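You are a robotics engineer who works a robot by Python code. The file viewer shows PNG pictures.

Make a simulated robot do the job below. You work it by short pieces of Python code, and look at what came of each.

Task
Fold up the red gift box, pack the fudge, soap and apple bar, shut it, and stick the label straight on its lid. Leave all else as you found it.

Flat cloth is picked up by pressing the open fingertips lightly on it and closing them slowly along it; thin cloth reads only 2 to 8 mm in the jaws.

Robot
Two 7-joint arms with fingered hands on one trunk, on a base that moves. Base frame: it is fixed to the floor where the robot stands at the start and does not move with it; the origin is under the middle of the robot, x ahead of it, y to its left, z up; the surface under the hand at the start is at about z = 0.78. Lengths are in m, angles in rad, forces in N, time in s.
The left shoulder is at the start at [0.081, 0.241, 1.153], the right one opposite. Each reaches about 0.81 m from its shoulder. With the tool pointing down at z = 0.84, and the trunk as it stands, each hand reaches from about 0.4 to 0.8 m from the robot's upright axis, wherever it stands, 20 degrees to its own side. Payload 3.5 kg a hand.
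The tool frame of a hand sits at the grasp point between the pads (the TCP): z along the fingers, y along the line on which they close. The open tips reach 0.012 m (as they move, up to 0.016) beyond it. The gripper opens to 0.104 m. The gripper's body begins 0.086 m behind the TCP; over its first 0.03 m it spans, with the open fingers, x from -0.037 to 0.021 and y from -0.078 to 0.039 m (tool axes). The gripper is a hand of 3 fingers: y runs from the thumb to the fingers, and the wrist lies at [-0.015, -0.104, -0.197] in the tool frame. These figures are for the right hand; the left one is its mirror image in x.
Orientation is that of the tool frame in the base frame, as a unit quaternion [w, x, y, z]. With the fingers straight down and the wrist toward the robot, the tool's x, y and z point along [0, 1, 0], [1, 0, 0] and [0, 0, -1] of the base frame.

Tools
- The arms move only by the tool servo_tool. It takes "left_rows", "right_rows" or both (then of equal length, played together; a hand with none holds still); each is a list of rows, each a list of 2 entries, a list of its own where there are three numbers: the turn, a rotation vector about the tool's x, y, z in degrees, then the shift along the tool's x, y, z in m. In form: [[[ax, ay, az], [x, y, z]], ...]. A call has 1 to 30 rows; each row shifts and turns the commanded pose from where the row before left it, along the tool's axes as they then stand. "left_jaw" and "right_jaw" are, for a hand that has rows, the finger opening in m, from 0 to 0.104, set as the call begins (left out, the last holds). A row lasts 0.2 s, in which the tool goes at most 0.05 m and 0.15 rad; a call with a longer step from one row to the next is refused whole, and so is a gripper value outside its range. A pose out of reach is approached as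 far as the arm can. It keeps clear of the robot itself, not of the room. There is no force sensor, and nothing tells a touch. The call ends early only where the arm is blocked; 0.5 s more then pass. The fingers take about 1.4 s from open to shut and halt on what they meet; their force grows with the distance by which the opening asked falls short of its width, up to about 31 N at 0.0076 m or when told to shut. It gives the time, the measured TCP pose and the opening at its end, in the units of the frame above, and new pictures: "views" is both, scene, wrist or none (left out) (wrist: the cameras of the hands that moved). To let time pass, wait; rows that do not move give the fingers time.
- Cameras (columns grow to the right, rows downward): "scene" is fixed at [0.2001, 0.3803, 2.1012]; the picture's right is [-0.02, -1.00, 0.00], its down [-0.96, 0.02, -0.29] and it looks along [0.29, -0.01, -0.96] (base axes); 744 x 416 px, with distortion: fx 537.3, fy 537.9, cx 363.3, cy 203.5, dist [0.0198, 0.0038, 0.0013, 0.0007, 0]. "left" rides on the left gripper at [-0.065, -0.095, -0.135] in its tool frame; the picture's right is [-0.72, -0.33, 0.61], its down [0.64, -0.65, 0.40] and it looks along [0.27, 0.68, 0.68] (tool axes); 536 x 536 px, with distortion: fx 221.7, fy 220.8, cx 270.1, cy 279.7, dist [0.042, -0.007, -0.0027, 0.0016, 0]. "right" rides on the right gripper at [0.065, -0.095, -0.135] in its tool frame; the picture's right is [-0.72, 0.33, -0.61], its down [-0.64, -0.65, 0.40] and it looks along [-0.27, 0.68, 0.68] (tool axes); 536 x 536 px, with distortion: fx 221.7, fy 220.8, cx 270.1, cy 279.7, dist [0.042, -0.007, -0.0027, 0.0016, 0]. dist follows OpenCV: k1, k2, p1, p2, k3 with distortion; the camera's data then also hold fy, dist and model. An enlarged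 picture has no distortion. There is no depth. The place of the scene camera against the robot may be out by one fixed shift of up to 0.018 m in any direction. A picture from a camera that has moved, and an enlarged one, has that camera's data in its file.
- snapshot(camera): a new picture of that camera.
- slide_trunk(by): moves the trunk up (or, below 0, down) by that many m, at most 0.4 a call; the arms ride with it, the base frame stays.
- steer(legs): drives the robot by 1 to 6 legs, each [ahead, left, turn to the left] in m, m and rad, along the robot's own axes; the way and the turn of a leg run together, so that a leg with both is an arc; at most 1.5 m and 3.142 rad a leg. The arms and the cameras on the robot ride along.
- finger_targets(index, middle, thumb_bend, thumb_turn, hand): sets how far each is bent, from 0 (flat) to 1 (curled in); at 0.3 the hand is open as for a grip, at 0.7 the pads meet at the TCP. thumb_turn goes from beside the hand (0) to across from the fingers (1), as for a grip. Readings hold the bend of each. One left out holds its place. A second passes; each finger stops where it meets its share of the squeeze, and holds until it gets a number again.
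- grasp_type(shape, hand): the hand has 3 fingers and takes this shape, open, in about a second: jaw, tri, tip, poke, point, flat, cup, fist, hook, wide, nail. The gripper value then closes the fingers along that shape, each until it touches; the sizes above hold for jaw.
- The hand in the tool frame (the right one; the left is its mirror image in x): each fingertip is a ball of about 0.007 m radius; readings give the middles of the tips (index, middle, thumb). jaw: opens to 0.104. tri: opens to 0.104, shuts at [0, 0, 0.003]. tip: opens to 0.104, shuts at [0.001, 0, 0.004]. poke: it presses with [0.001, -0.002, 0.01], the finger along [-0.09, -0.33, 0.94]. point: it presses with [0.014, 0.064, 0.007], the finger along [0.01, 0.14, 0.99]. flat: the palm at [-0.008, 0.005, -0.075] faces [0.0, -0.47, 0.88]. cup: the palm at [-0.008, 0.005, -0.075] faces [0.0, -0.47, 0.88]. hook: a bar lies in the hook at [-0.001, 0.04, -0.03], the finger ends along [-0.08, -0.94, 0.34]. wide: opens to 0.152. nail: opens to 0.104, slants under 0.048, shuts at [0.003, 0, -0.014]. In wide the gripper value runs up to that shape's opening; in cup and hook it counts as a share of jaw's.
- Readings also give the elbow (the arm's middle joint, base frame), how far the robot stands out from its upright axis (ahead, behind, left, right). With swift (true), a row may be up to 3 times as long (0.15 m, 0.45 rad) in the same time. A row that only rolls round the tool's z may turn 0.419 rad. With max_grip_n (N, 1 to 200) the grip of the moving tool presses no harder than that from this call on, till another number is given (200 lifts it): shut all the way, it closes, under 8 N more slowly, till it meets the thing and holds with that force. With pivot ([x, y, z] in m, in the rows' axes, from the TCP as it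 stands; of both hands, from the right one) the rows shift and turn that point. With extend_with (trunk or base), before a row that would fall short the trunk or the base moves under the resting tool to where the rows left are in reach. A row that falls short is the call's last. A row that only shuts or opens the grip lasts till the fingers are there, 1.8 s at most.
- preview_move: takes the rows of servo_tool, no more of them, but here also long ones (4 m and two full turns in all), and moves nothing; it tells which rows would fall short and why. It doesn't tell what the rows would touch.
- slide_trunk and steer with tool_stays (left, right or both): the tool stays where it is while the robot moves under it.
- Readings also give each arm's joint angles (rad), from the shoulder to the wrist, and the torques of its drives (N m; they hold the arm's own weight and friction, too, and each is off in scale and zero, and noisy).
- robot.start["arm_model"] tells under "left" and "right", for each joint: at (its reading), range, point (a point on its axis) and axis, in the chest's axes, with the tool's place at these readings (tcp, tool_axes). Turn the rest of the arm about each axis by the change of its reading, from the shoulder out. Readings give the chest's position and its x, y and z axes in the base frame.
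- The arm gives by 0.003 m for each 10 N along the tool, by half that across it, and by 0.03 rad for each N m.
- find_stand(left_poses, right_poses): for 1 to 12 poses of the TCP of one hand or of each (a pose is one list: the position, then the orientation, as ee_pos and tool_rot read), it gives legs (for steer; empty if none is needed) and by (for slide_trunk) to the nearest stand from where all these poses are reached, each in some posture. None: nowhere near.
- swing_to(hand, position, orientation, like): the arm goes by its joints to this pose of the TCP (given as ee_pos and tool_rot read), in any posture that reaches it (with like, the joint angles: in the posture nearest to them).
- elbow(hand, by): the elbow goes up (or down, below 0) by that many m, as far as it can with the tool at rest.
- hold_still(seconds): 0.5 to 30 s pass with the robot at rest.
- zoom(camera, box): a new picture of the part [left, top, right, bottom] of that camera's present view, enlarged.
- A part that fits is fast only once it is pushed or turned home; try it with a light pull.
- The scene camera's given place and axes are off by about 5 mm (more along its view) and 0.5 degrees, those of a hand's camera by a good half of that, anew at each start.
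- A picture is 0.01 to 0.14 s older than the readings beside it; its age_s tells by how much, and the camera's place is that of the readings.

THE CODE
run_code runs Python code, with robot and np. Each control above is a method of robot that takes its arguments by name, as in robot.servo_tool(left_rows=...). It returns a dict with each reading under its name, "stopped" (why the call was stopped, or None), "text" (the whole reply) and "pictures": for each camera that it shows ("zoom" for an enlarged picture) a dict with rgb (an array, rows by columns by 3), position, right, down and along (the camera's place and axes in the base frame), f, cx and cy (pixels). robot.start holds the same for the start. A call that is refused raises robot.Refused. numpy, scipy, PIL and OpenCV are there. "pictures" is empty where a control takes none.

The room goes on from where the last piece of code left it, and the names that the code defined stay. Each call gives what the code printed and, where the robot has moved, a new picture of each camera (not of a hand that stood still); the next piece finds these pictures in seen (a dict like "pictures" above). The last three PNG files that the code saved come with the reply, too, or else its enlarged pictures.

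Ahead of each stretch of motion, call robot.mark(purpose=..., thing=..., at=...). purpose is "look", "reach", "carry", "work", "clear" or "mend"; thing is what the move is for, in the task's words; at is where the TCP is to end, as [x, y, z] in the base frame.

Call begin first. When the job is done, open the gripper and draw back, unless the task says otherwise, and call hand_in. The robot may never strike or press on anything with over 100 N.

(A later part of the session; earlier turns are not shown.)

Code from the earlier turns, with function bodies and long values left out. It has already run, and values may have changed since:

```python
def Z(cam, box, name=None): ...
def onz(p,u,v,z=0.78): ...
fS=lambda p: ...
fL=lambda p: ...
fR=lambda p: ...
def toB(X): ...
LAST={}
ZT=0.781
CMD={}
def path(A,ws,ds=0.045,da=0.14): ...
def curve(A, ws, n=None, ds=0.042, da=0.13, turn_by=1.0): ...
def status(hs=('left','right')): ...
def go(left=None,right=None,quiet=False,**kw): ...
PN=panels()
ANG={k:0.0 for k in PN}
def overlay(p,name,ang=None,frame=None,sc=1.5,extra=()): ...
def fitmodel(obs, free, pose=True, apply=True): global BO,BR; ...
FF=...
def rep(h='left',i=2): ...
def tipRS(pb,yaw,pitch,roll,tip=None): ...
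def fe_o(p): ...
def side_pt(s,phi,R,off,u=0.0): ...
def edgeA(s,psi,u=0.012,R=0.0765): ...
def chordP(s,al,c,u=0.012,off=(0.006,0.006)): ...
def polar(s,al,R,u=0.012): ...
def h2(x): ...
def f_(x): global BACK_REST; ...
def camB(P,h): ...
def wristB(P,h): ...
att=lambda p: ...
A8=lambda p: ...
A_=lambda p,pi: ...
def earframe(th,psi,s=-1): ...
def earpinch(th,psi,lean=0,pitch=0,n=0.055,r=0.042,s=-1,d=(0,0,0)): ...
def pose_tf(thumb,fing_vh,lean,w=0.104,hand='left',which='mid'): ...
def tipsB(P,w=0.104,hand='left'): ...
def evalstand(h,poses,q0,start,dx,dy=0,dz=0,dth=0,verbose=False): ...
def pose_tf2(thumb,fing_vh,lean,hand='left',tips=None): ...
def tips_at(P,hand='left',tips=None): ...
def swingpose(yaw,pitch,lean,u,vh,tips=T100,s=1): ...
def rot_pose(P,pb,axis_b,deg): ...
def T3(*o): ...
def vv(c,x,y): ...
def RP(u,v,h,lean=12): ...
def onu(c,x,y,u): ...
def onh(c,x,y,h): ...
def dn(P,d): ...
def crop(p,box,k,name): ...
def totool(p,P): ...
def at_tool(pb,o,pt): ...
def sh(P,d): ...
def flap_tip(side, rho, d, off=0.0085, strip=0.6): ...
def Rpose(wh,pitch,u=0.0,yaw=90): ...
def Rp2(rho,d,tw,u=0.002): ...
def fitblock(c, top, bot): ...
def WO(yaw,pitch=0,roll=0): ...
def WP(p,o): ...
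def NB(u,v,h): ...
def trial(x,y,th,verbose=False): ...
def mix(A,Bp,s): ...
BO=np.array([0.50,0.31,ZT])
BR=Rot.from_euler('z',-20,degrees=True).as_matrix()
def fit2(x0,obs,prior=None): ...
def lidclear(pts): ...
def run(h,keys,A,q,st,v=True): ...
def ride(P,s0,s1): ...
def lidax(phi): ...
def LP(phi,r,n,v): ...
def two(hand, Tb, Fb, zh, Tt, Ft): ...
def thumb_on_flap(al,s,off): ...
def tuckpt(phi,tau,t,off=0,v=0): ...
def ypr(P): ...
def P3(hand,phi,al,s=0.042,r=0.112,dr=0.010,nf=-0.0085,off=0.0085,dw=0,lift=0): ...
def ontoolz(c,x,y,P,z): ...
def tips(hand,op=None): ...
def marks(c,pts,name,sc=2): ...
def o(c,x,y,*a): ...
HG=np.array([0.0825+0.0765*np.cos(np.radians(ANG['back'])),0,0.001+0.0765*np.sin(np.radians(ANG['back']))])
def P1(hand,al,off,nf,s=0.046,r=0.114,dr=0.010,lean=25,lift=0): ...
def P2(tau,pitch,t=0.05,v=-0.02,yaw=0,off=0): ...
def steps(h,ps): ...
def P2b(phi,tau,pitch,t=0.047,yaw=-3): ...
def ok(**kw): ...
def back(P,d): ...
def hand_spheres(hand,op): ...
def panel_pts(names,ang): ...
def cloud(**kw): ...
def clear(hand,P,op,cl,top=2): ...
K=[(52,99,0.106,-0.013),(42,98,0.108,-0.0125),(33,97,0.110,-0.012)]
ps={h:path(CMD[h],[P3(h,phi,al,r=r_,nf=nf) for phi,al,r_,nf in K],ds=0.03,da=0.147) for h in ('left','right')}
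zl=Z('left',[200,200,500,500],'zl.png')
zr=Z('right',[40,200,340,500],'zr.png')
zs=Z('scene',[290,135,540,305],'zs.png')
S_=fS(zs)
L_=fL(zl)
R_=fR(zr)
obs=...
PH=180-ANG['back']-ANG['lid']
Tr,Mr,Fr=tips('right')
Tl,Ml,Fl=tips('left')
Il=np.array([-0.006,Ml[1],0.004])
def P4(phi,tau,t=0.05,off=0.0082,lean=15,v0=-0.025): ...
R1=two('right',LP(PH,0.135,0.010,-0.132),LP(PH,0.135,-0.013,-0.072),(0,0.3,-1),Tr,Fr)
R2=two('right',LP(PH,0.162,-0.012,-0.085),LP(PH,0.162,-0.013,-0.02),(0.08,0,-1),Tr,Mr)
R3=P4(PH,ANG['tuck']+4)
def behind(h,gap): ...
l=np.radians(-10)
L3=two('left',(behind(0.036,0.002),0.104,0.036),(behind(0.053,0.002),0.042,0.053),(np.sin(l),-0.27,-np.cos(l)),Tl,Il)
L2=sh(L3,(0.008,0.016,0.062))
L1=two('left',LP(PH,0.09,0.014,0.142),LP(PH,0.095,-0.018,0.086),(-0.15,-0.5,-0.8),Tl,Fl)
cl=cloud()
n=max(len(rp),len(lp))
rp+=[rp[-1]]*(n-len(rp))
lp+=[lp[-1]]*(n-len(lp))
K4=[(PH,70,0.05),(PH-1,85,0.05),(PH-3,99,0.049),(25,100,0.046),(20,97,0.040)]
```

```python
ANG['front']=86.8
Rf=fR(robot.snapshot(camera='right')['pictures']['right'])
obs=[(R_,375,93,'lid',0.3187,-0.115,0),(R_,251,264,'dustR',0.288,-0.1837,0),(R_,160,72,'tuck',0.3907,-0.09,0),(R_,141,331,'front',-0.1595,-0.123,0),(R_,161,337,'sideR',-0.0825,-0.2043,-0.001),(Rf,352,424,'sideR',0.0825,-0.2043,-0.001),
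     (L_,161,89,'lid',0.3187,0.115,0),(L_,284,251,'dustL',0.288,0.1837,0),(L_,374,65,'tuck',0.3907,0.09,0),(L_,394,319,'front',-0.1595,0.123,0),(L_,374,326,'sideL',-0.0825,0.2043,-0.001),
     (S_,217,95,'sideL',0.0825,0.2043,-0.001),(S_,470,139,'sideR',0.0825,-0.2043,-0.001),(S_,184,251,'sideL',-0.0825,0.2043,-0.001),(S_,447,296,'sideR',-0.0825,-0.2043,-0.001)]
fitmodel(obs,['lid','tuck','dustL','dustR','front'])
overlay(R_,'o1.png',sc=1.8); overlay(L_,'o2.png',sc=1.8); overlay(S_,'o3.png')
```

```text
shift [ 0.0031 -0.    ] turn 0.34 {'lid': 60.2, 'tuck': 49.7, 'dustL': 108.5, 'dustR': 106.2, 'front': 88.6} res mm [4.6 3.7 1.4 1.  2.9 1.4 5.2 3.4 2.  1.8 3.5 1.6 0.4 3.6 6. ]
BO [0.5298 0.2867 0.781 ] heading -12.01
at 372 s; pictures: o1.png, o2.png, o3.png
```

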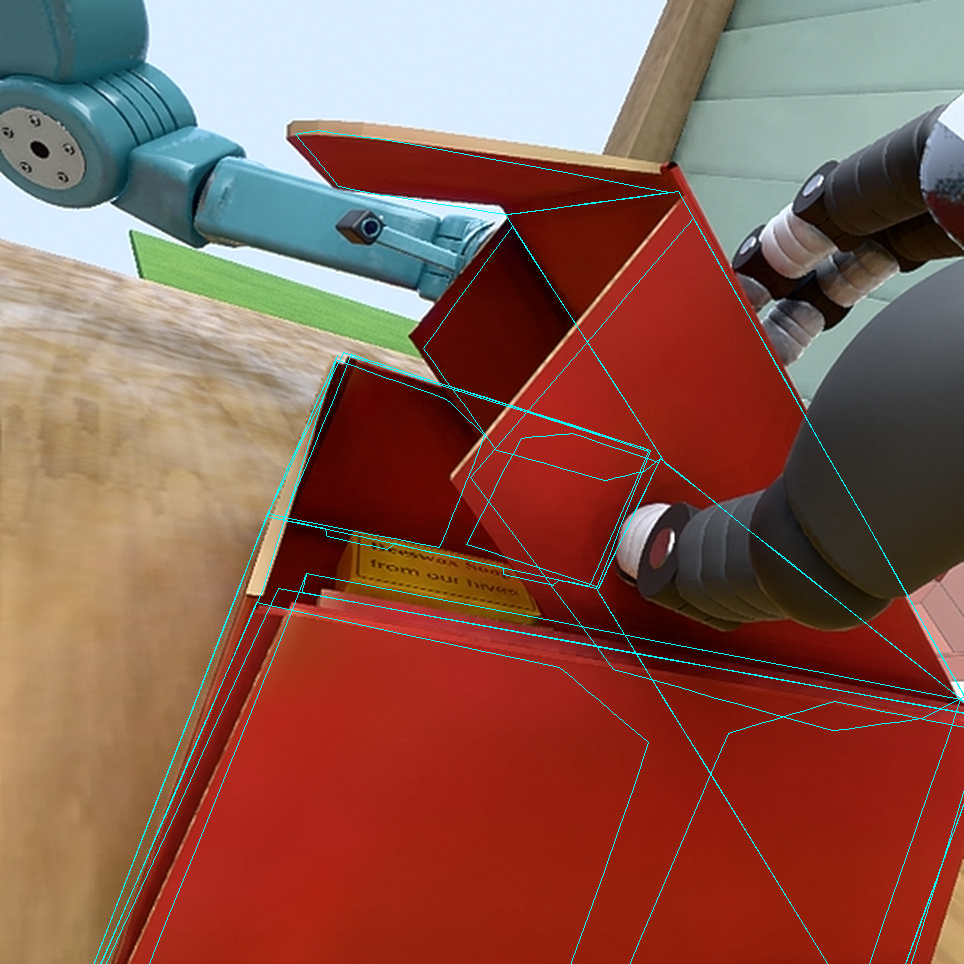

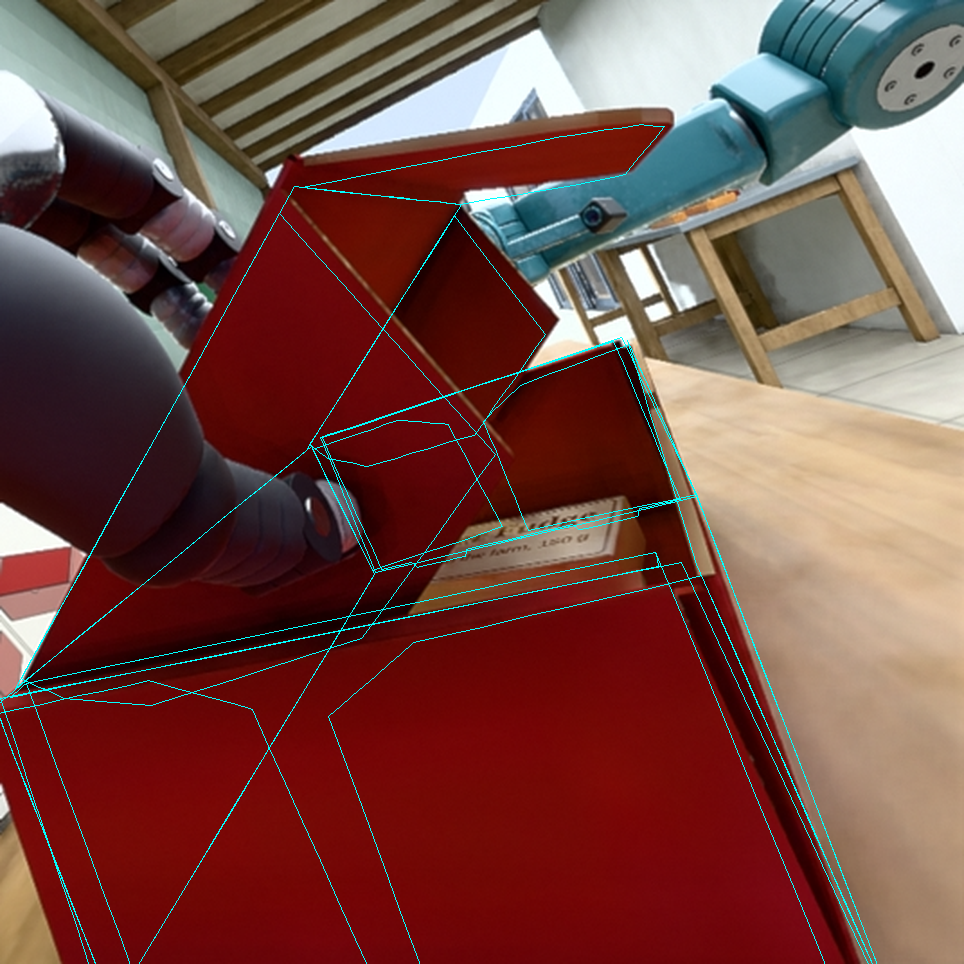

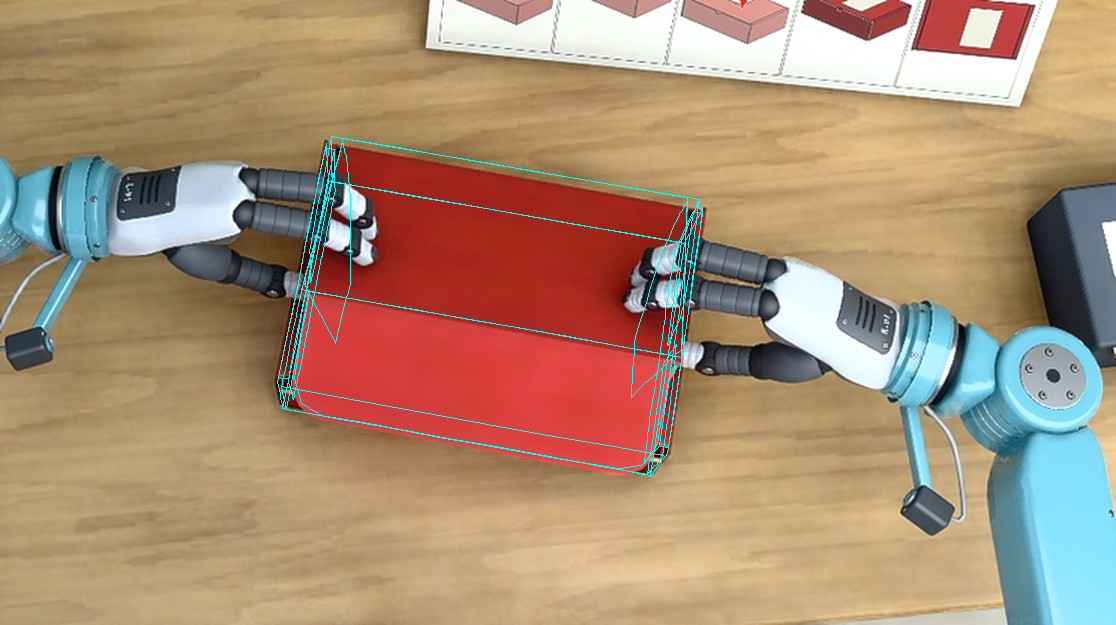

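```python
obs2=obs+[(S_,226,98,'lid',0.159,0.115,-0.001),(S_,462,139,'lid',0.159,-0.115,-0.001)]
fitmodel(obs2,['back','lid','tuck','dustL','dustR','front'])
def setback(b):
    global HG
    HG=np.array([0.0825+0.0765*np.cos(np.radians(b)),0,0.001+0.0765*np.sin(np.radians(b))])
setback(ANG['back']); PH=180-ANG['back']-ANG['lid']; print('phi',PH,HG)
R1=two('right',LP(PH,0.135,0.006,-0.134),LP(PH,0.135,-0.013,-0.072),(0,0.3,-1),Tr,Fr)
R2=two('right',LP(PH,0.160,-0.014,-0.095),LP(PH,0.162,-0.013,-0.03),(0.08,0,-1),Tr,Mr)
R3=P4(PH,ANG['tuck']+4)
l=np.radians(-14)
L3=two('left',(0.0825+0.001+0.0082+0.002,0.098,0.014),(0.0825+0.0015+0.0082+0.002,0.035,0.021),(np.sin(l),-0.1,-np.cos(l)),Tl,Il)
L2=sh(L3,(0.02,0.016,0.085)); L1=two('left',LP(PH,0.09,0.010,0.144),LP(PH,0.095,-0.019,0.086),(-0.15,-0.5,-0.8),Tl,Fl)
rp=curve(CMD['right'],[R1,R2,R3],ds=0.025,da=0.14)
lp=[CMD['left']]*2+curve(CMD['left'],[L1,L2,sh(L3,(0.007,0.002,0.03)),L3],ds=0.04,da=0.14)
cl=cloud(); cl2=cloud(back=85,lid=180-85-30)
print(len(rp),len(lp))
print('R',[clear('right',P,0.05,cl,1)[0] for P in rp]); print('L',[clear('left',P,0.05,cl,1)[0] for P in lp]); print(clear('left',L3,0.05,cl2,5))
n=max(len(rp),len(lp)); rp+=[rp[-1]]*(n-len(rp)); lp+=[lp[-1]]*(n-len(lp))
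print(ok(left=lp,right=rp),ypr(L3),np.round(wristB(L3,'left'),3),ypr(R3))
sb=toB([0.735,0.32,ZT]); sb2=toB([0.682,-0.1,ZT]); print('sheet foot in box frame',np.round(sb,3),np.round(sb2,3))
```

```text
shift [ 0.0025 -0.0002] turn -0.07 {'back': 92.4, 'lid': 50.7, 'tuck': 56.8, 'dustL': 94.4, 'dustR': 91.3, 'front': 86.7} res mm [1.9 0.6 0.7 0.9 1.4 0.9 1.2 1.2 0.7 1.8 2.6 2.7 2.3 1.  3.7 2.5 4.3]
BO [0.5322 0.286  0.781 ] heading -12.08
phi 36.88263853122925 [0.0792 0.     0.0774]
13 12
R [(-0.0012, 't0', 'dustR'), (-0.0, 'i0', 'lid'), (-0.0001, 'i0', 'lid'), (-0.0002, 'i0', 'lid'), (-0.0007, 'i0', 'lid'), (-0.0009, 'i0', 'lid'), (-0.0008, 'i0', 'lid'), (-0.0002, 'i0', 'tuck'), (0.0041, 'i0', 'tuck'), (0.0014, 't0', 'tuck'), (0.002, 't0', 'tuck'), (0.0003, 't0', 'tuck'), (-0.0044, 'm0', 'tuck')]
L [(-0.0028, 't0', 'dustL'), (-0.0028, 't0', 'dustL'), (0.0014, 'i0', 'lid'), (0.0031, 'i0', 'lid'), (0.0043, 'i0', 'lid'), (0.0057, 'i0', 'lid'), (0.0115, 'i0', 'lid'), (0.0194, 't0', 'lid'), (0.0267, 't0', 'sideL'), (0.0267, 't0', 'lid'), (0.013, 't0', 'back'), (0.0028, 't0', 'back')]
[(0.0007, 't2', 'back'), (0.0008, 'i0', 'back'), (0.0011, 't0', 'back'), (0.0014, 't1', 'back'), (0.0018, 'i1', 'back')]
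left hand would fall short: row 10 (row 10: the arm is stretched; short by 0.005 m and 0.017 rad; the last pose is in reach with the trunk moved by -0.1 m; with extend_with the robot looks for a place from which the rows are in reach)
left fingertips at the last pose, as now bent (base frame): [[0.63, 0.3, 0.803], [0.647, 0.298, 0.798], [0.644, 0.364, 0.795]]
right fingertips at the last pose, as 
False [-84.   6. -15.] [0.149 0.195 0.195] [100.  -2. -15.]
sheet foot in box frame [0.191 0.076 0.   ] [ 0.227 -0.346  0.   ]
at 372 s; pictures: scene
```

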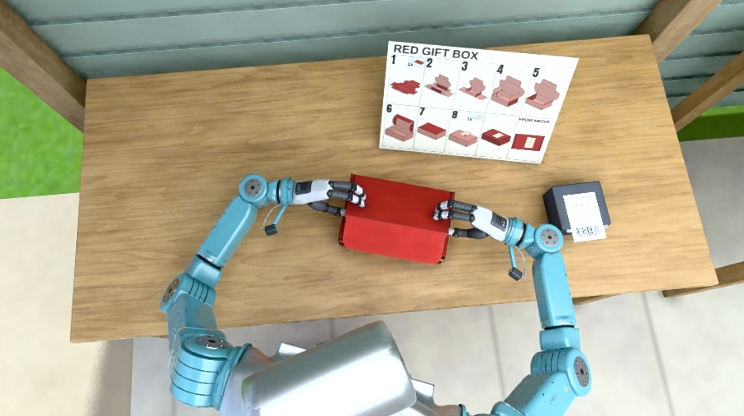

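```python
def P4(phi,tau,t=0.05,off=0.0082,lean=15,v0=-0.012):
    l=np.radians(lean); return two('right',tuckpt(phi,tau,t,off,v0),tuckpt(phi,tau,t,off,v0+0.065),(np.sin(l),0,-np.cos(l)),Tr,Mr)
R3=P4(PH,ANG['tuck']+4); R2=two('right',LP(PH,0.158,-0.015,-0.09),LP(PH,0.160,-0.015,-0.025),(0.08,0,-1),Tr,Mr)
Ip=np.array([0.0825-0.0015+0.0012+0.007+0.001,0.080,0.040]); Tp=np.array([0.060,0.138,0.030])
a_=two('left',Ip,Tp,(-0.22,-0.22,-1),Il,Tl); L3=a_
print('thumb',np.round(toB(L3[0]+L3[1]@Tl),4),'index',np.round(toB(L3[0]+L3[1]@Il),4),ypr(L3),np.round(wristB(L3,'left'),3))
L2=sh(L3,(0.008,0.014,0.066))
rp=curve(CMD['right'],[R1,R2,R3],ds=0.025,da=0.14)
lp=[CMD['left']]*3+curve(CMD['left'],[L1,L2,sh(L3,(0.005,0.004,0.025)),L3],ds=0.035,da=0.14)
print('R',[clear('right',P,0.05,cl,1)[0] for P in rp]); print('L',[clear('left',P,0.05,cl,1)[0] for P in lp]); print(clear('left',L3,0.05,cl,5),clear('left',L3,0.05,cl2,5))
n=max(len(rp),len(lp)); rp+=[rp[-1]]*(n-len(rp)); lp+=[lp[-1]]*(n-len(lp))
print(n,ok(left=lp,right=rp))
# hand-to-hand distance
def hh(Pl_,Pr_):
    A=[(Pl_[0]+Pl_[1]@c,r_) for _,c,r_ in hand_spheres('left',0.05)]; Bq=[(Pr_[0]+Pr_[1]@c,r_) for _,c,r_ in hand_spheres('right',0.05)]
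    return round(float(min(np.linalg.norm(a-b)-ra-rb for a,ra in A for b,rb in Bq)),3)
print([hh(a,b) for a,b in zip(lp,rp)])
```

```text
thumb [0.0606 0.1368 0.0302] index [0.0902 0.08   0.04  ] [-57.   8. -17.] [0.07  0.258 0.205]
R [(-0.0009, 't0', 'dustR'), (-0.0007, 'i0', 'lid'), (-0.0007, 'i0', 'lid'), (-0.0008, 'i0', 'lid'), (-0.001, 'i0', 'lid'), (-0.001, 'i0', 'lid'), (-0.0001, 'i0', 'lid'), (0.0009, 'i0', 'tuck'), (0.004, 'i0', 'tuck'), (0.0009, 't0', 'tuck'), (0.0015, 't0', 'tuck'), (0.0, 't0', 'tuck'), (-0.0044, 't0', 'tuck')]
L [(-0.0028, 't0', 'dustL'), (-0.0028, 't0', 'dustL'), (-0.0028, 't0', 'dustL'), (0.0016, 'i0', 'lid'), (0.0034, 'i0', 'lid'), (0.0047, 'i0', 'lid'), (0.0059, 'i0', 'lid'), (0.0118, 'i0', 'lid'), (0.0227, 'i0', 'lid'), (0.0297, 'i0', 'lid'), (0.0202, 't0', 'sideL'), (0.0073, 't0', 'sideL'), (0.0003, 'i0', 'back')]
[(0.0003, 'i0', 'back'), (0.0018, 't0', 'sideL'), (0.007, 'i1', 'back'), (0.0097, 't1', 'sideL'), (0.0098, 't0', 'inL')] [(-0.0047, 'i0', 'back'), (0.0004, 'i1', 'back'), (0.0018, 't0', 'sideL'), (0.0036, 'i2', 'back'), (0.0043, 'i2', 'lid')]
13 True
[0.153, 0.149, 0.145, 0.141, 0.136, 0.132, 0.121, 0.114, 0.128, 0.156, 0.166, 0.147, 0.135]
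at 372 s; pictures: scene
```

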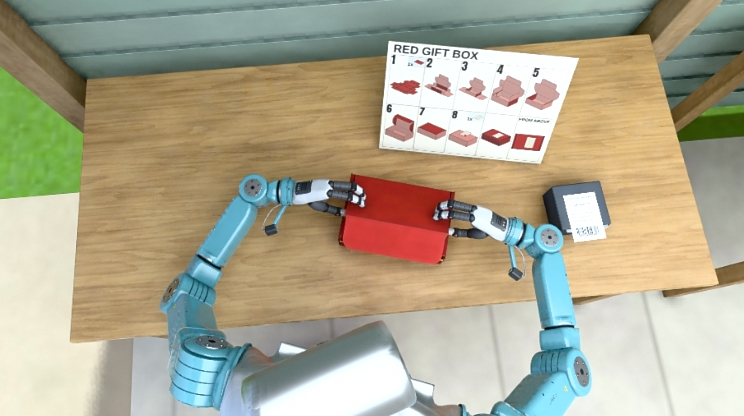

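```python
lp=curve(CMD['left'],[L1,L2,sh(L3,(0.005,0.004,0.025)),L3],n=13)
assert ok(left=lp,right=rp)
robot.mark(purpose='reach',thing='red gift box: tuck flap, with the other hand as a stop',at=list(map(float,R3[0])))
r=go(left=lp,right=rp,left_jaw=0.05,right_jaw=0.05)
print(FF('left'),FF('right'))
zr=Z('right',[90,190,390,490],'zr.png'); zl=Z('left',[190,130,490,430],'zl.png'); zs=Z('scene',[290,135,540,305],'zs.png')
```

```text
left B [0.0776 0.1125 0.0373] err [-0.001   0.0019 -0.0003] rot 0.3 grip 0.0505 jaw q [1.023, 0.52, -0.866, 1.241, 1.541, -1.04, -0.515] tq [13.11, 2.19, 4.38, 3.02, 0.43, 0.39, 0.08]
right B [-0.1043  0.021   0.1621] err [-0.0005  0.0011 -0.0004] rot 0.3 grip 0.0499 jaw q [1.414, 0.51, -1.271, 2.086, 1.36, -1.162, -0.391] tq [10.85, 0.32, 5.61, 1.28, 0.14, 0.58, -0.02]
[ 0.4 -0.1 -0.5] [ 0.1  1.2 -1.3]
at 375 s; pictures: scene, right, left, zr.png, zl.png, zs.png
```

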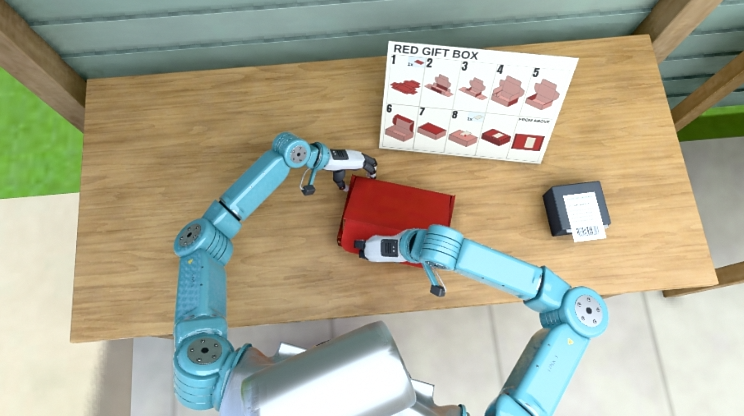

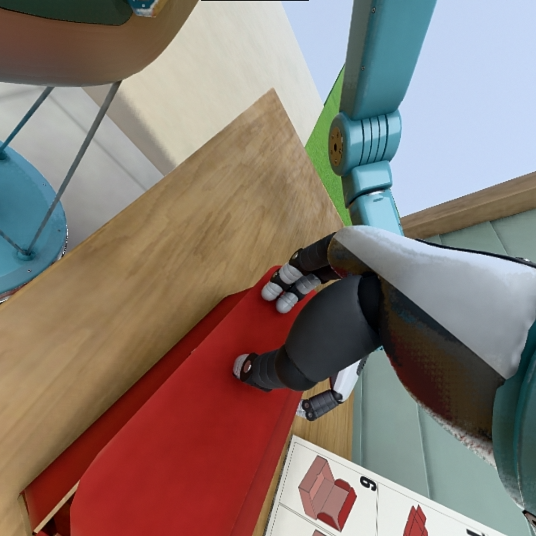

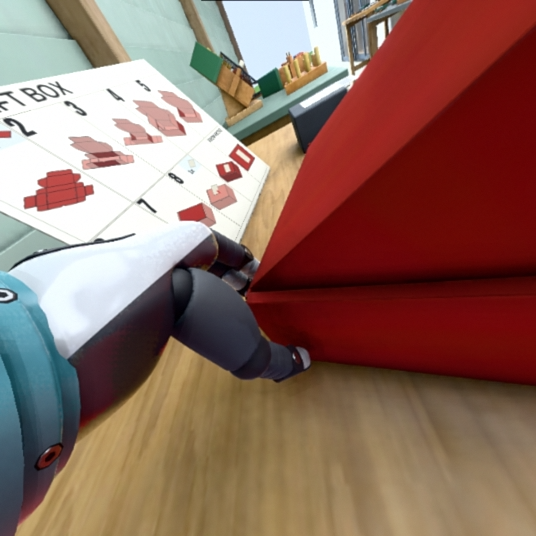

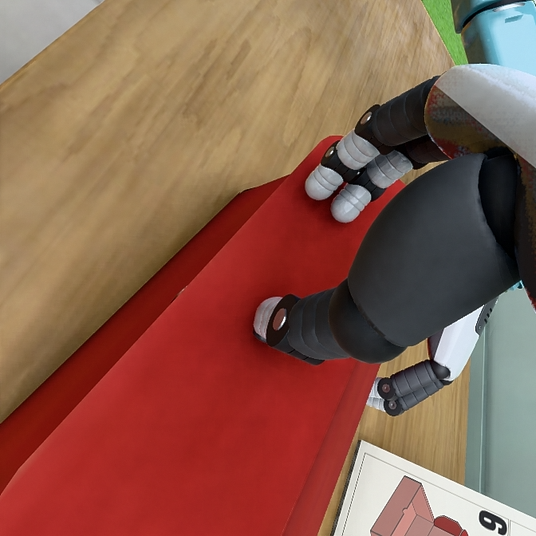

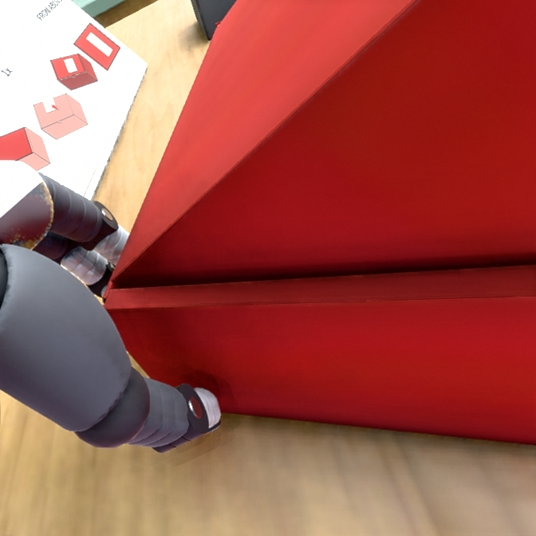

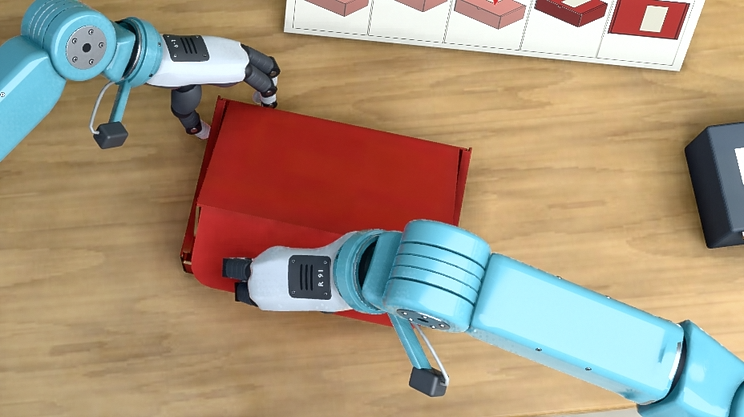

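```python
import inspect
print(BO,BR,HG,PH,ANG)
status()
zz=Z('scene',[290,135,540,305],'zz.png')
pr=robot.snapshot(camera='right'); pl=robot.snapshot(camera='left')
from PIL import Image
Image.fromarray(pr['pictures']['right']['rgb']).resize((1072,1072)).save('pr.png')
Image.fromarray(pl['pictures']['left']['rgb']).resize((1072,1072)).save('pl.png')
```

```text
[0.5322 0.286  0.781 ] [[ 0.9779  0.2092  0.    ]
 [-0.2092  0.9779 -0.    ]
 [-0.      0.      1.    ]] [0.0792 0.     0.0774] 36.88263853122925 {'base': 0.0, 'front': 86.6996337011629, 'back': 92.4390093306995, 'lid': 50.67835213807125, 'tuck': 56.7967933556734, 'feL': 90, 'beL': 90, 'sideL': 90, 'stripL': 90, 'inL': 90, 'dustL': 94.41336889527504, 'feR': 90, 'beR': 90, 'sideR': 90, 'stripR': 85, 'inR': 95, 'dustR': 91.3454402728533}
left B [0.0776 0.1125 0.0373] err [-0.001   0.0019 -0.0003] rot 0.3 grip 0.0505 jaw q [1.023, 0.52, -0.866, 1.241, 1.541, -1.04, -0.515] tq [13.11, 2.19, 4.38, 3.02, 0.43, 0.39, 0.08]
right B [-0.1043  0.021   0.1621] err [-0.0005  0.0011 -0.0004] rot 0.3 grip 0.0499 jaw q [1.414, 0.51, -1.271, 2.086, 1.36, -1.162, -0.391] tq [10.85, 0.32, 5.61, 1.28, 0.14, 0.58, -0.02]
at 375 s; pictures: zz.png, pr.png, pl.png
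```

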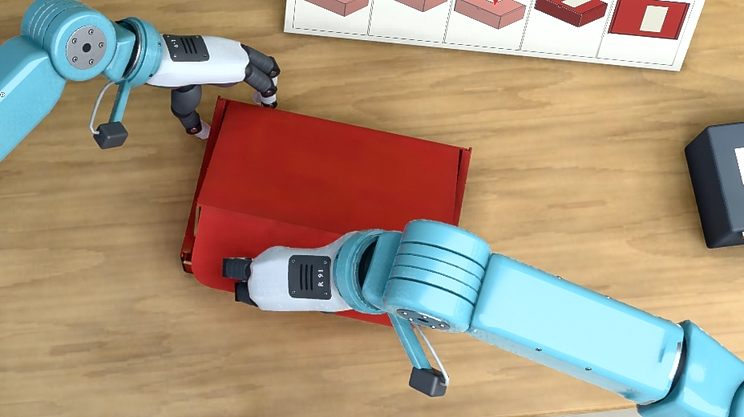

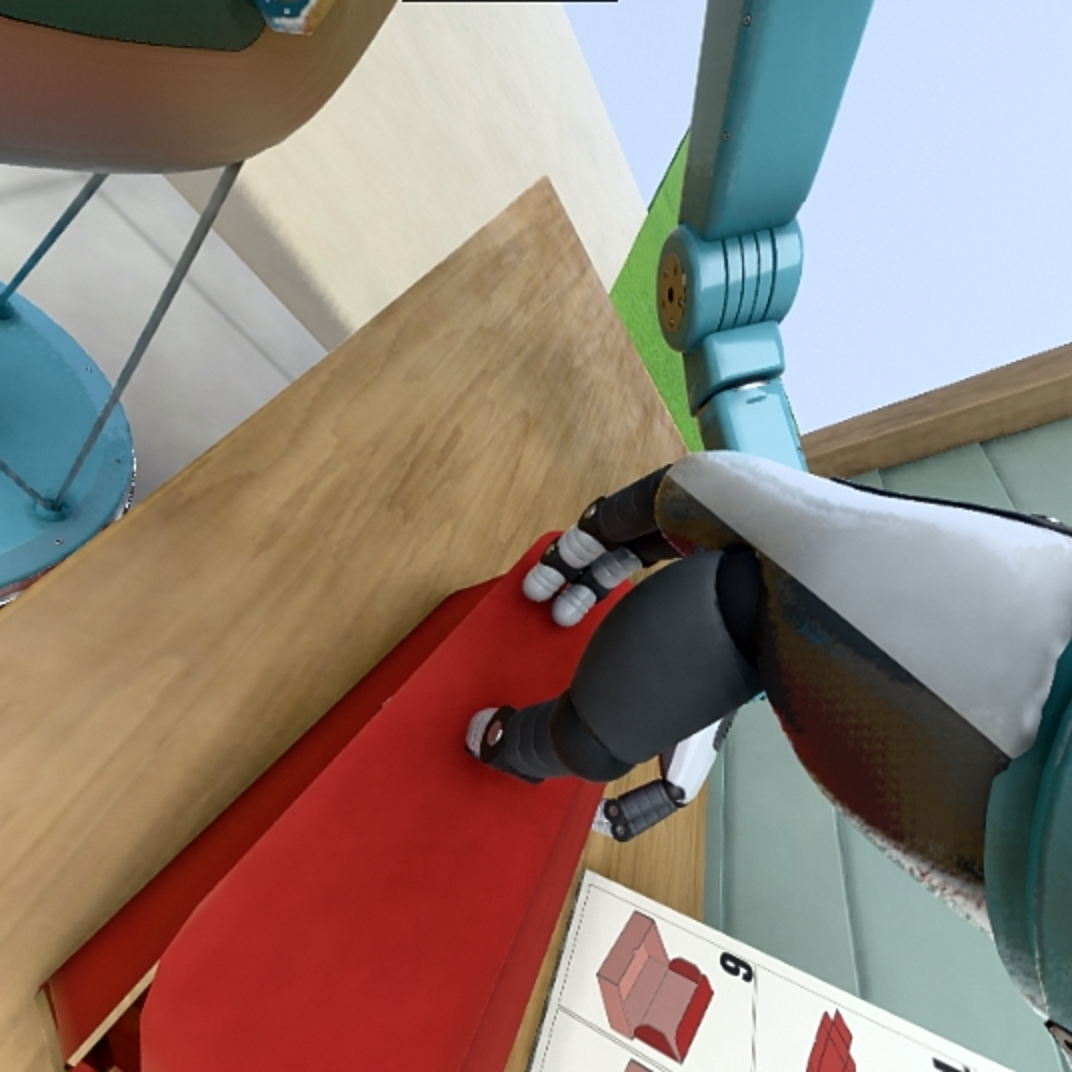

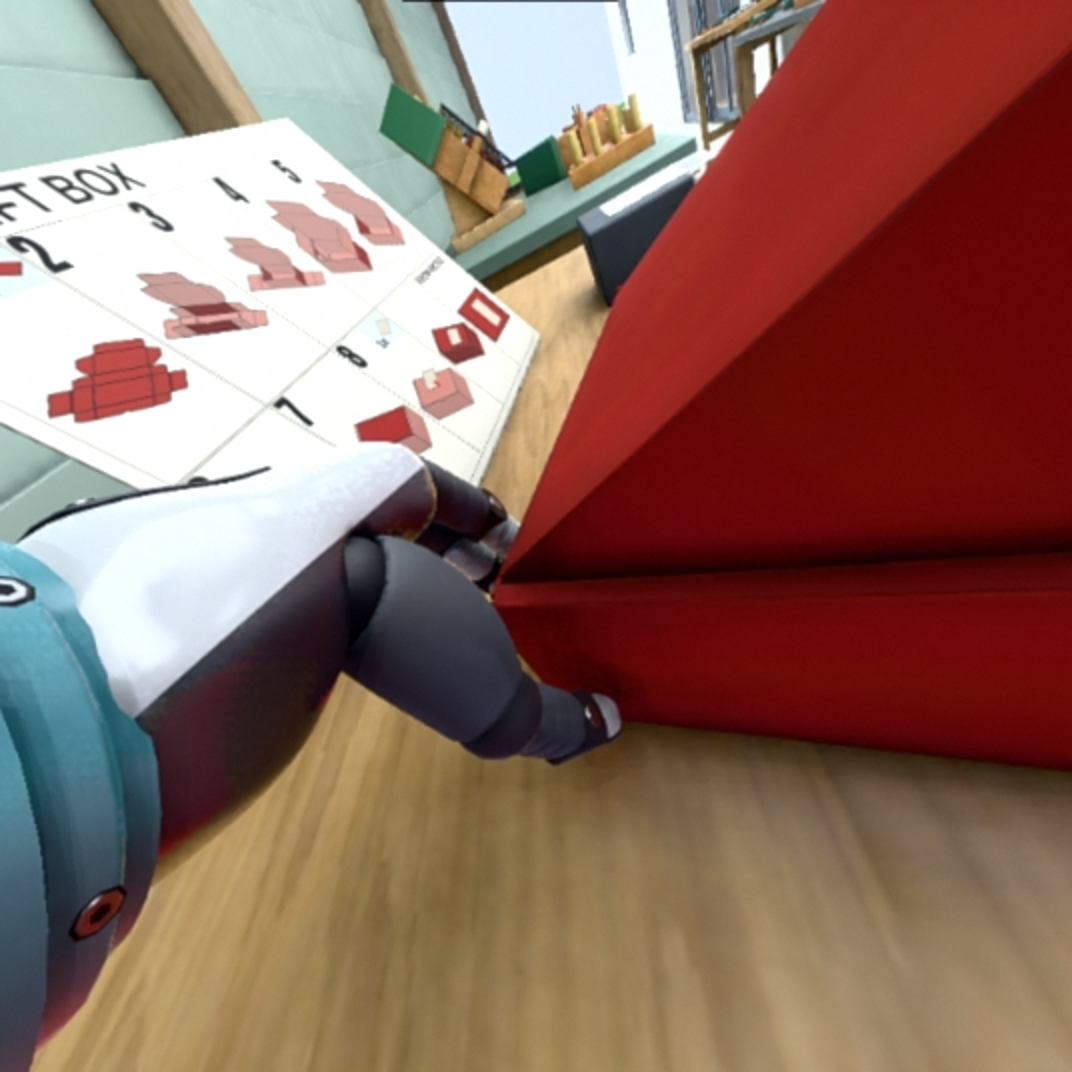

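```python
print(PN['lid'],PN['tuck'],PN['sideL'],PN['front'],PN['dustL'])
obs=[(zz,218,97,'sideL',0.0825,0.2043),(zz,471,149,'sideR',0.0825,-0.2043),(zz,181,254,'sideL',-0.0825,0.2043)]
fitmodel(obs,[],apply=True)
z2=Z('scene',[340,160,440,260])
overlay(z2,'o1.png',sc=2)
z3=Z('scene',[400,165,480,275])
overlay(z3,'o2.png',sc=2)
overlay(pr['pictures']['right'],'o3.png',sc=2)
print(z2['rgb'].shape,z3['rgb'].shape)
```

```text
('back', ((0.159, 0), (0, -1)), [(0.159, -0.115), (0.159, 0.115), (0.3187, 0.115), (0.3187, -0.115)]) ('lid', ((0.3187, 0), (0, -1)), [(0.3187, -0.11), (0.3187, 0.11), (0.372, 0.11), (0.386, 0.103), (0.3907, 0.09), (0.3907, -0.09), (0.386, -0.103), (0.372, -0.11)]) ('base', ((0, 0.1255), (1, 0)), [(-0.0825, 0.1255), (0.0825, 0.1255), (0.0825, 0.2043), (-0.0825, 0.2043)]) ('base', ((-0.0825, 0), (0, 1)), [(-0.0825, -0.123), (-0.0825, 0.123), (-0.1595, 0.123), (-0.1595, -0.123)]) ('lid', ((0, 0.115), (1, 0)), [(0.163, 0.115), (0.165, 0.128), (0.178, 0.149), (0.229, 0.1837), (0.288, 0.1837), (0.312, 0.115)])
shift [0.0008 0.0074] turn -1.93 {} res mm [2.  2.6 0.8]
BO [0.5345 0.2931 0.781 ] heading -14.00
(417, 744, 3) (417, 744, 3)
at 375 s; pictures: o1.png, o2.png, o3.png
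```

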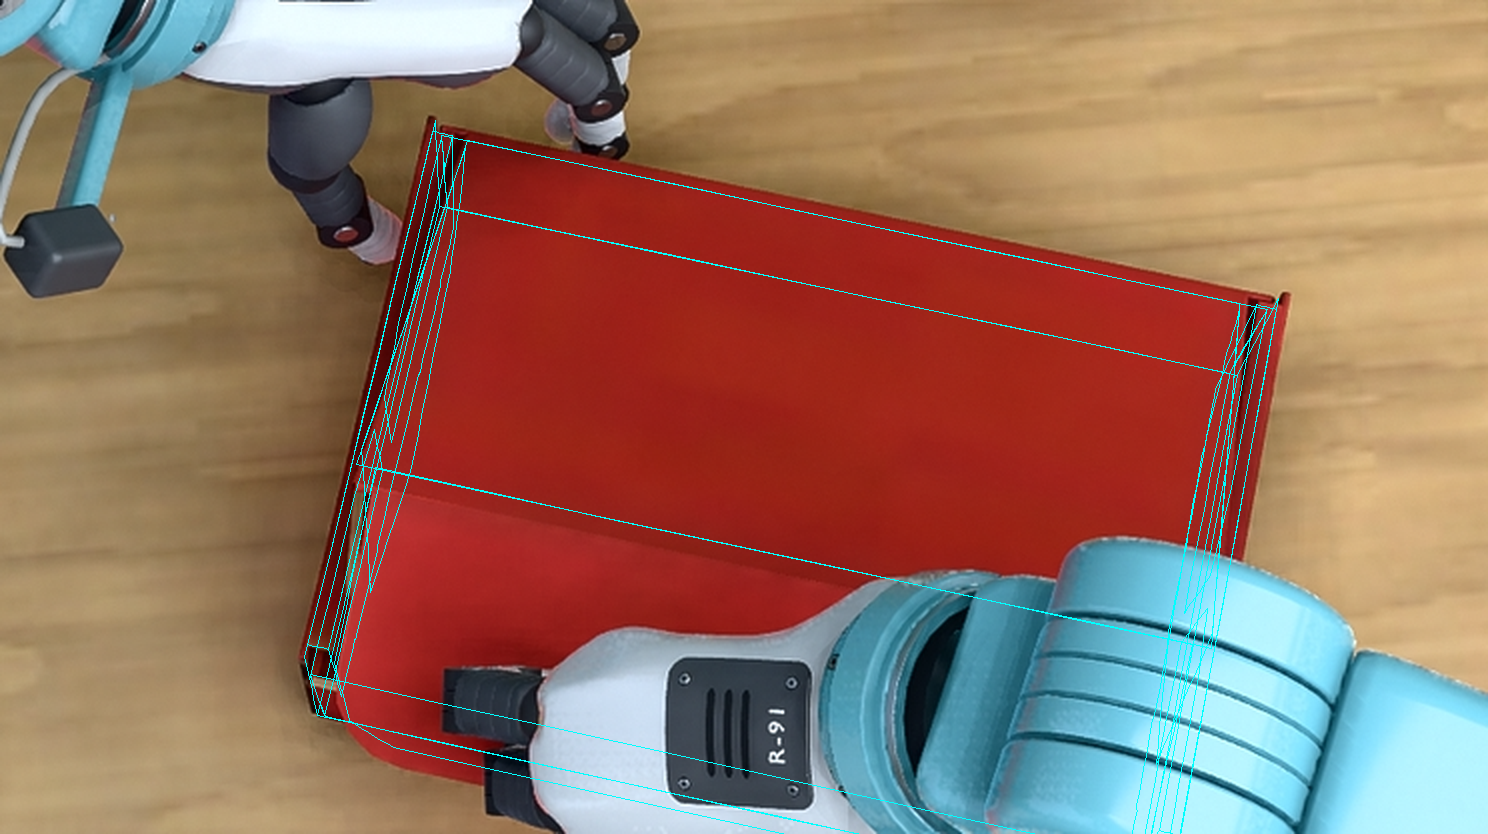

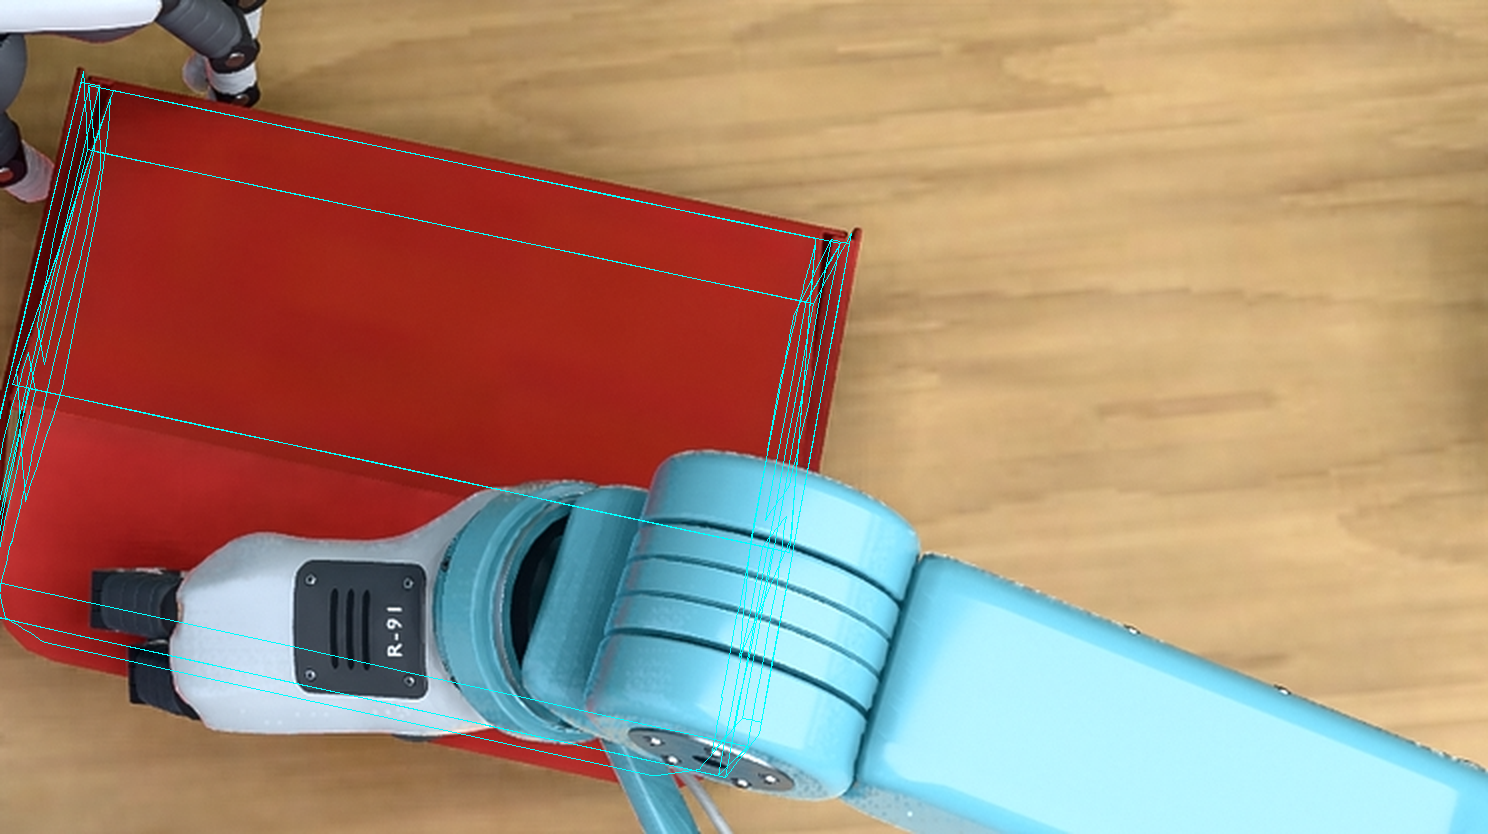

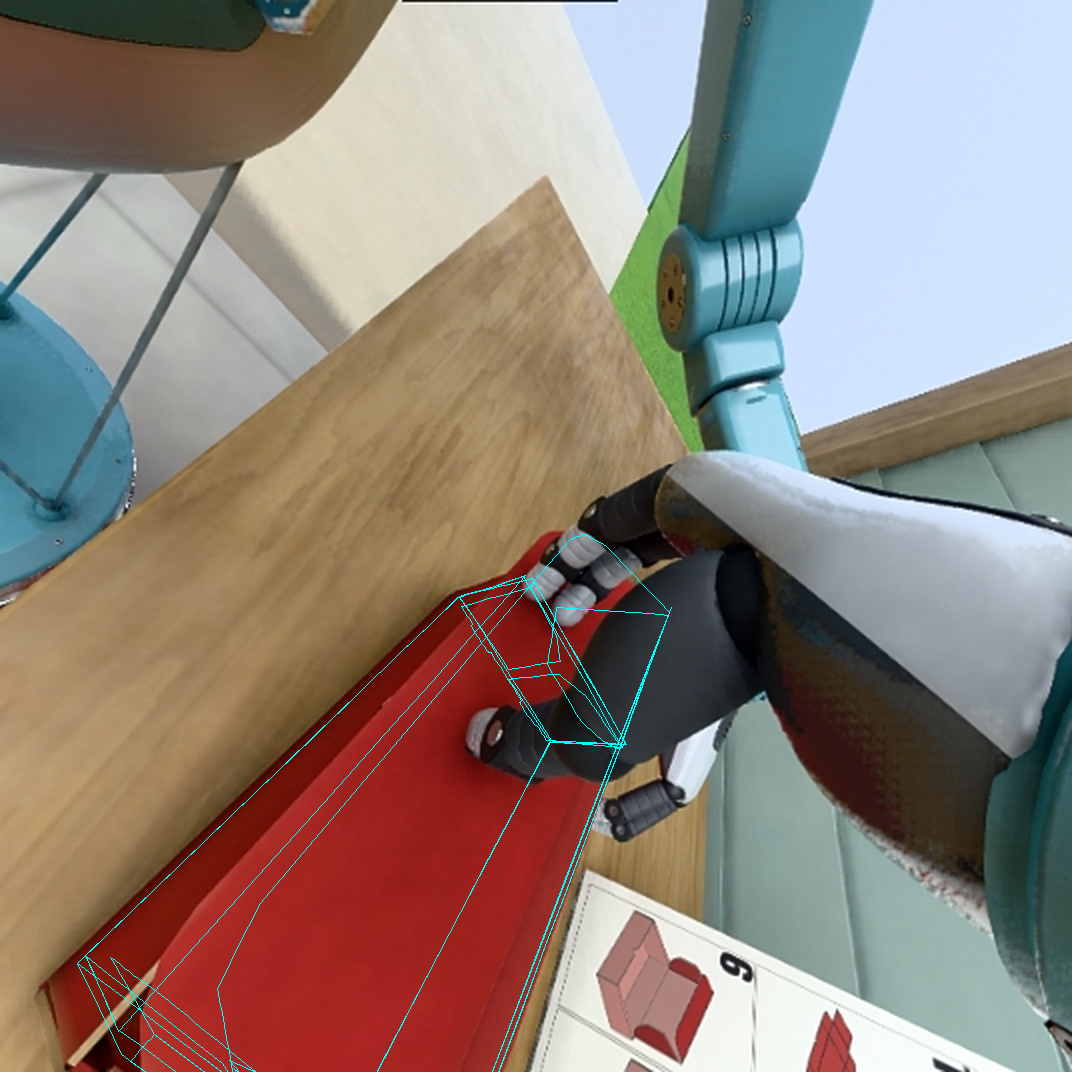

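```python
za=Z('right',[0,420,140,535],'za.png')
zb=Z('right',[190,240,330,380],'zb.png')
zc=Z('scene',[335,200,405,260],'zc.png')
print(za['rgb'].shape,zb['rgb'].shape,zc['rgb'].shape)
```

```text
(536, 536, 3) (536, 536, 3) (417, 744, 3)
at 375 s; pictures: za.png, zb.png, zc.png
```

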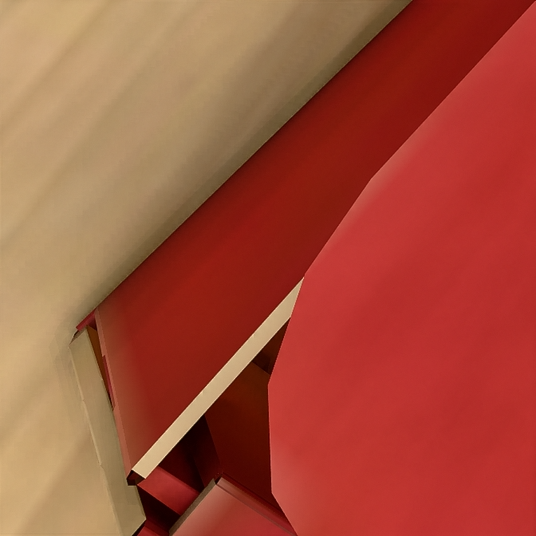

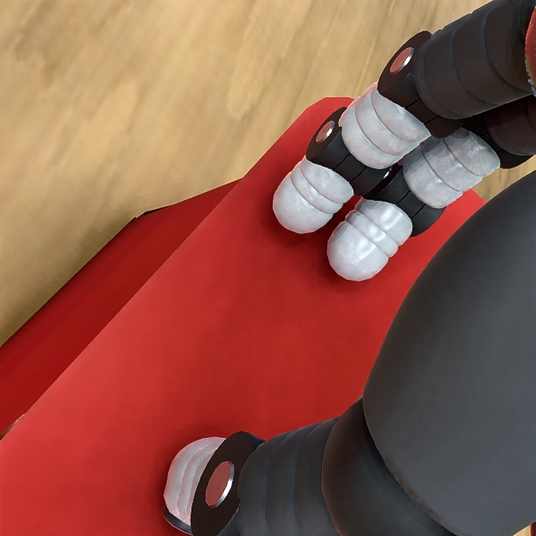

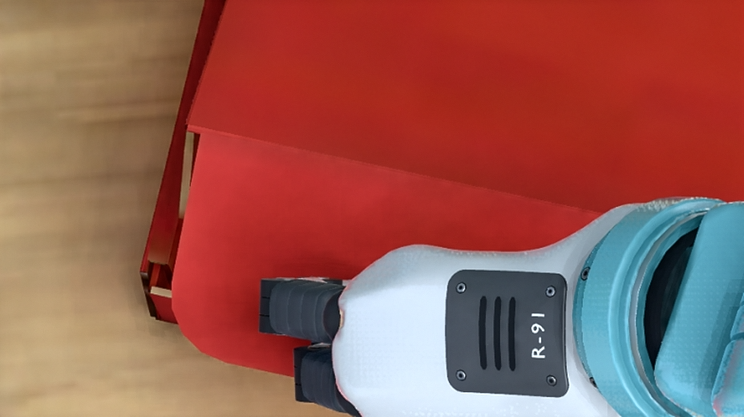

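```python
oR=[(za,137,473,'front',-0.1595,-0.123),(za,85,325,'base',-0.0825,-0.1245),(zb,138,215,'base',-0.0825,0.1245)]
fitmodel(oR,['front'],apply=False)
oS=[(z2,433/2,118/2,'sideL',0.0825,0.2043),(z2,1286/2,294/2,'sideR',0.0825,-0.2043),(zc,142,272,'sideL',-0.0825,0.2043),(zc,153,318,'base',-0.0825,0.1255),(zc,151,290,'front',-0.1595,0.123),(zc,187,124,'lid',0.3187,0.115)]
fitmodel(oS,['front','lid'],apply=False)
fitmodel(oS+oR,['front','lid'],apply=False)
print(toB(onz(za,85,325,ZT+0.001)),toB(onz(zb,138,215,ZT+0.001)),toB(onz(za,137,473,ZT+0.078)))
print(tips('right'),tips('left'))
print([toB(x) for x in FF('right')] if callable(FF) else None)
```

```text
shift [-0.0049 -0.0062] turn 1.03 {'front': 85.4} res mm [0.8 1.9 3.4]
BO [0.5345 0.2931 0.781 ] heading -14.00
shift [ 0.0003 -0.0002] turn 0.14 {'front': 85.4, 'lid': 53.0} res mm [0.8 2.2 1.6 1.  0.7 0.1]
BO [0.5345 0.2931 0.781 ] heading -14.00
shift [-0.0013 -0.0023] turn 0.29 {'front': 85.3, 'lid': 52.0} res mm [3.3 2.1 3.4 3.7 2.5 1.9 6.1 7.1 4.3]
BO [0.5345 0.2931 0.781 ] heading -14.00
[-0.085  -0.1341  0.001 ] [-0.0889  0.1212  0.001 ] [-0.0914 -0.1315  0.078 ]
(array([ 0.    , -0.0325,  0.003 ]), array([-0.011,  0.032,  0.004]), array([-0.0025,  0.032 ,  0.004 ])) (array([ 0.    , -0.0325,  0.003 ]), array([0.011, 0.032, 0.004]), array([0.0025, 0.032 , 0.004 ]))
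[array([-0.3749, -0.2925, -0.681 ]), array([0.4262, 1.041 , 0.419 ]), array([-1.3945, -1.9897, -2.081 ])]
at 375 s; pictures: none, as the robot has not moved
```

```python
cz={id(p):fS(p) for p in [z2,zc,zz]}; cz.update({id(p):fR(p) for p in [za,zb]})
oS2=[(cz[id(o[0])],)+o[1:] for o in oS]; oR2=[(cz[id(o[0])],)+o[1:] for o in oR]
fitmodel(oS2,['front','lid'],apply=False)
fitmodel(oR2,['front'],apply=False)
fitmodel(oS2+oR2,['front','lid'],apply=True)
overlay(fR(pr['pictures']['right']),'o3.png',sc=2)
overlay(fS(z2),'o1.png',sc=2)
overlay(fL(pl['pictures']['left']),'o2.png',sc=2)
```

```text
shift [-0.008  -0.0071] turn 0.00 {'front': 85.7, 'lid': 52.9} res mm [0.3 1.  1.1 0.9 0.8 0.2]
BO [0.5345 0.2931 0.781 ] heading -14.00
shift [-0.0039 -0.0048] turn 0.54 {'front': 85.4} res mm [0.9 1.8 3.5]
BO [0.5345 0.2931 0.781 ] heading -14.00
shift [-0.0064 -0.0064] turn 0.39 {'front': 86.3, 'lid': 53.3} res mm [1.2 2.9 1.7 0.8 1.8 0.5 1.6 2.8 4.9]
BO [0.5268 0.2884 0.781 ] heading -13.62
at 375 s; pictures: o3.png, o1.png, o2.png
```

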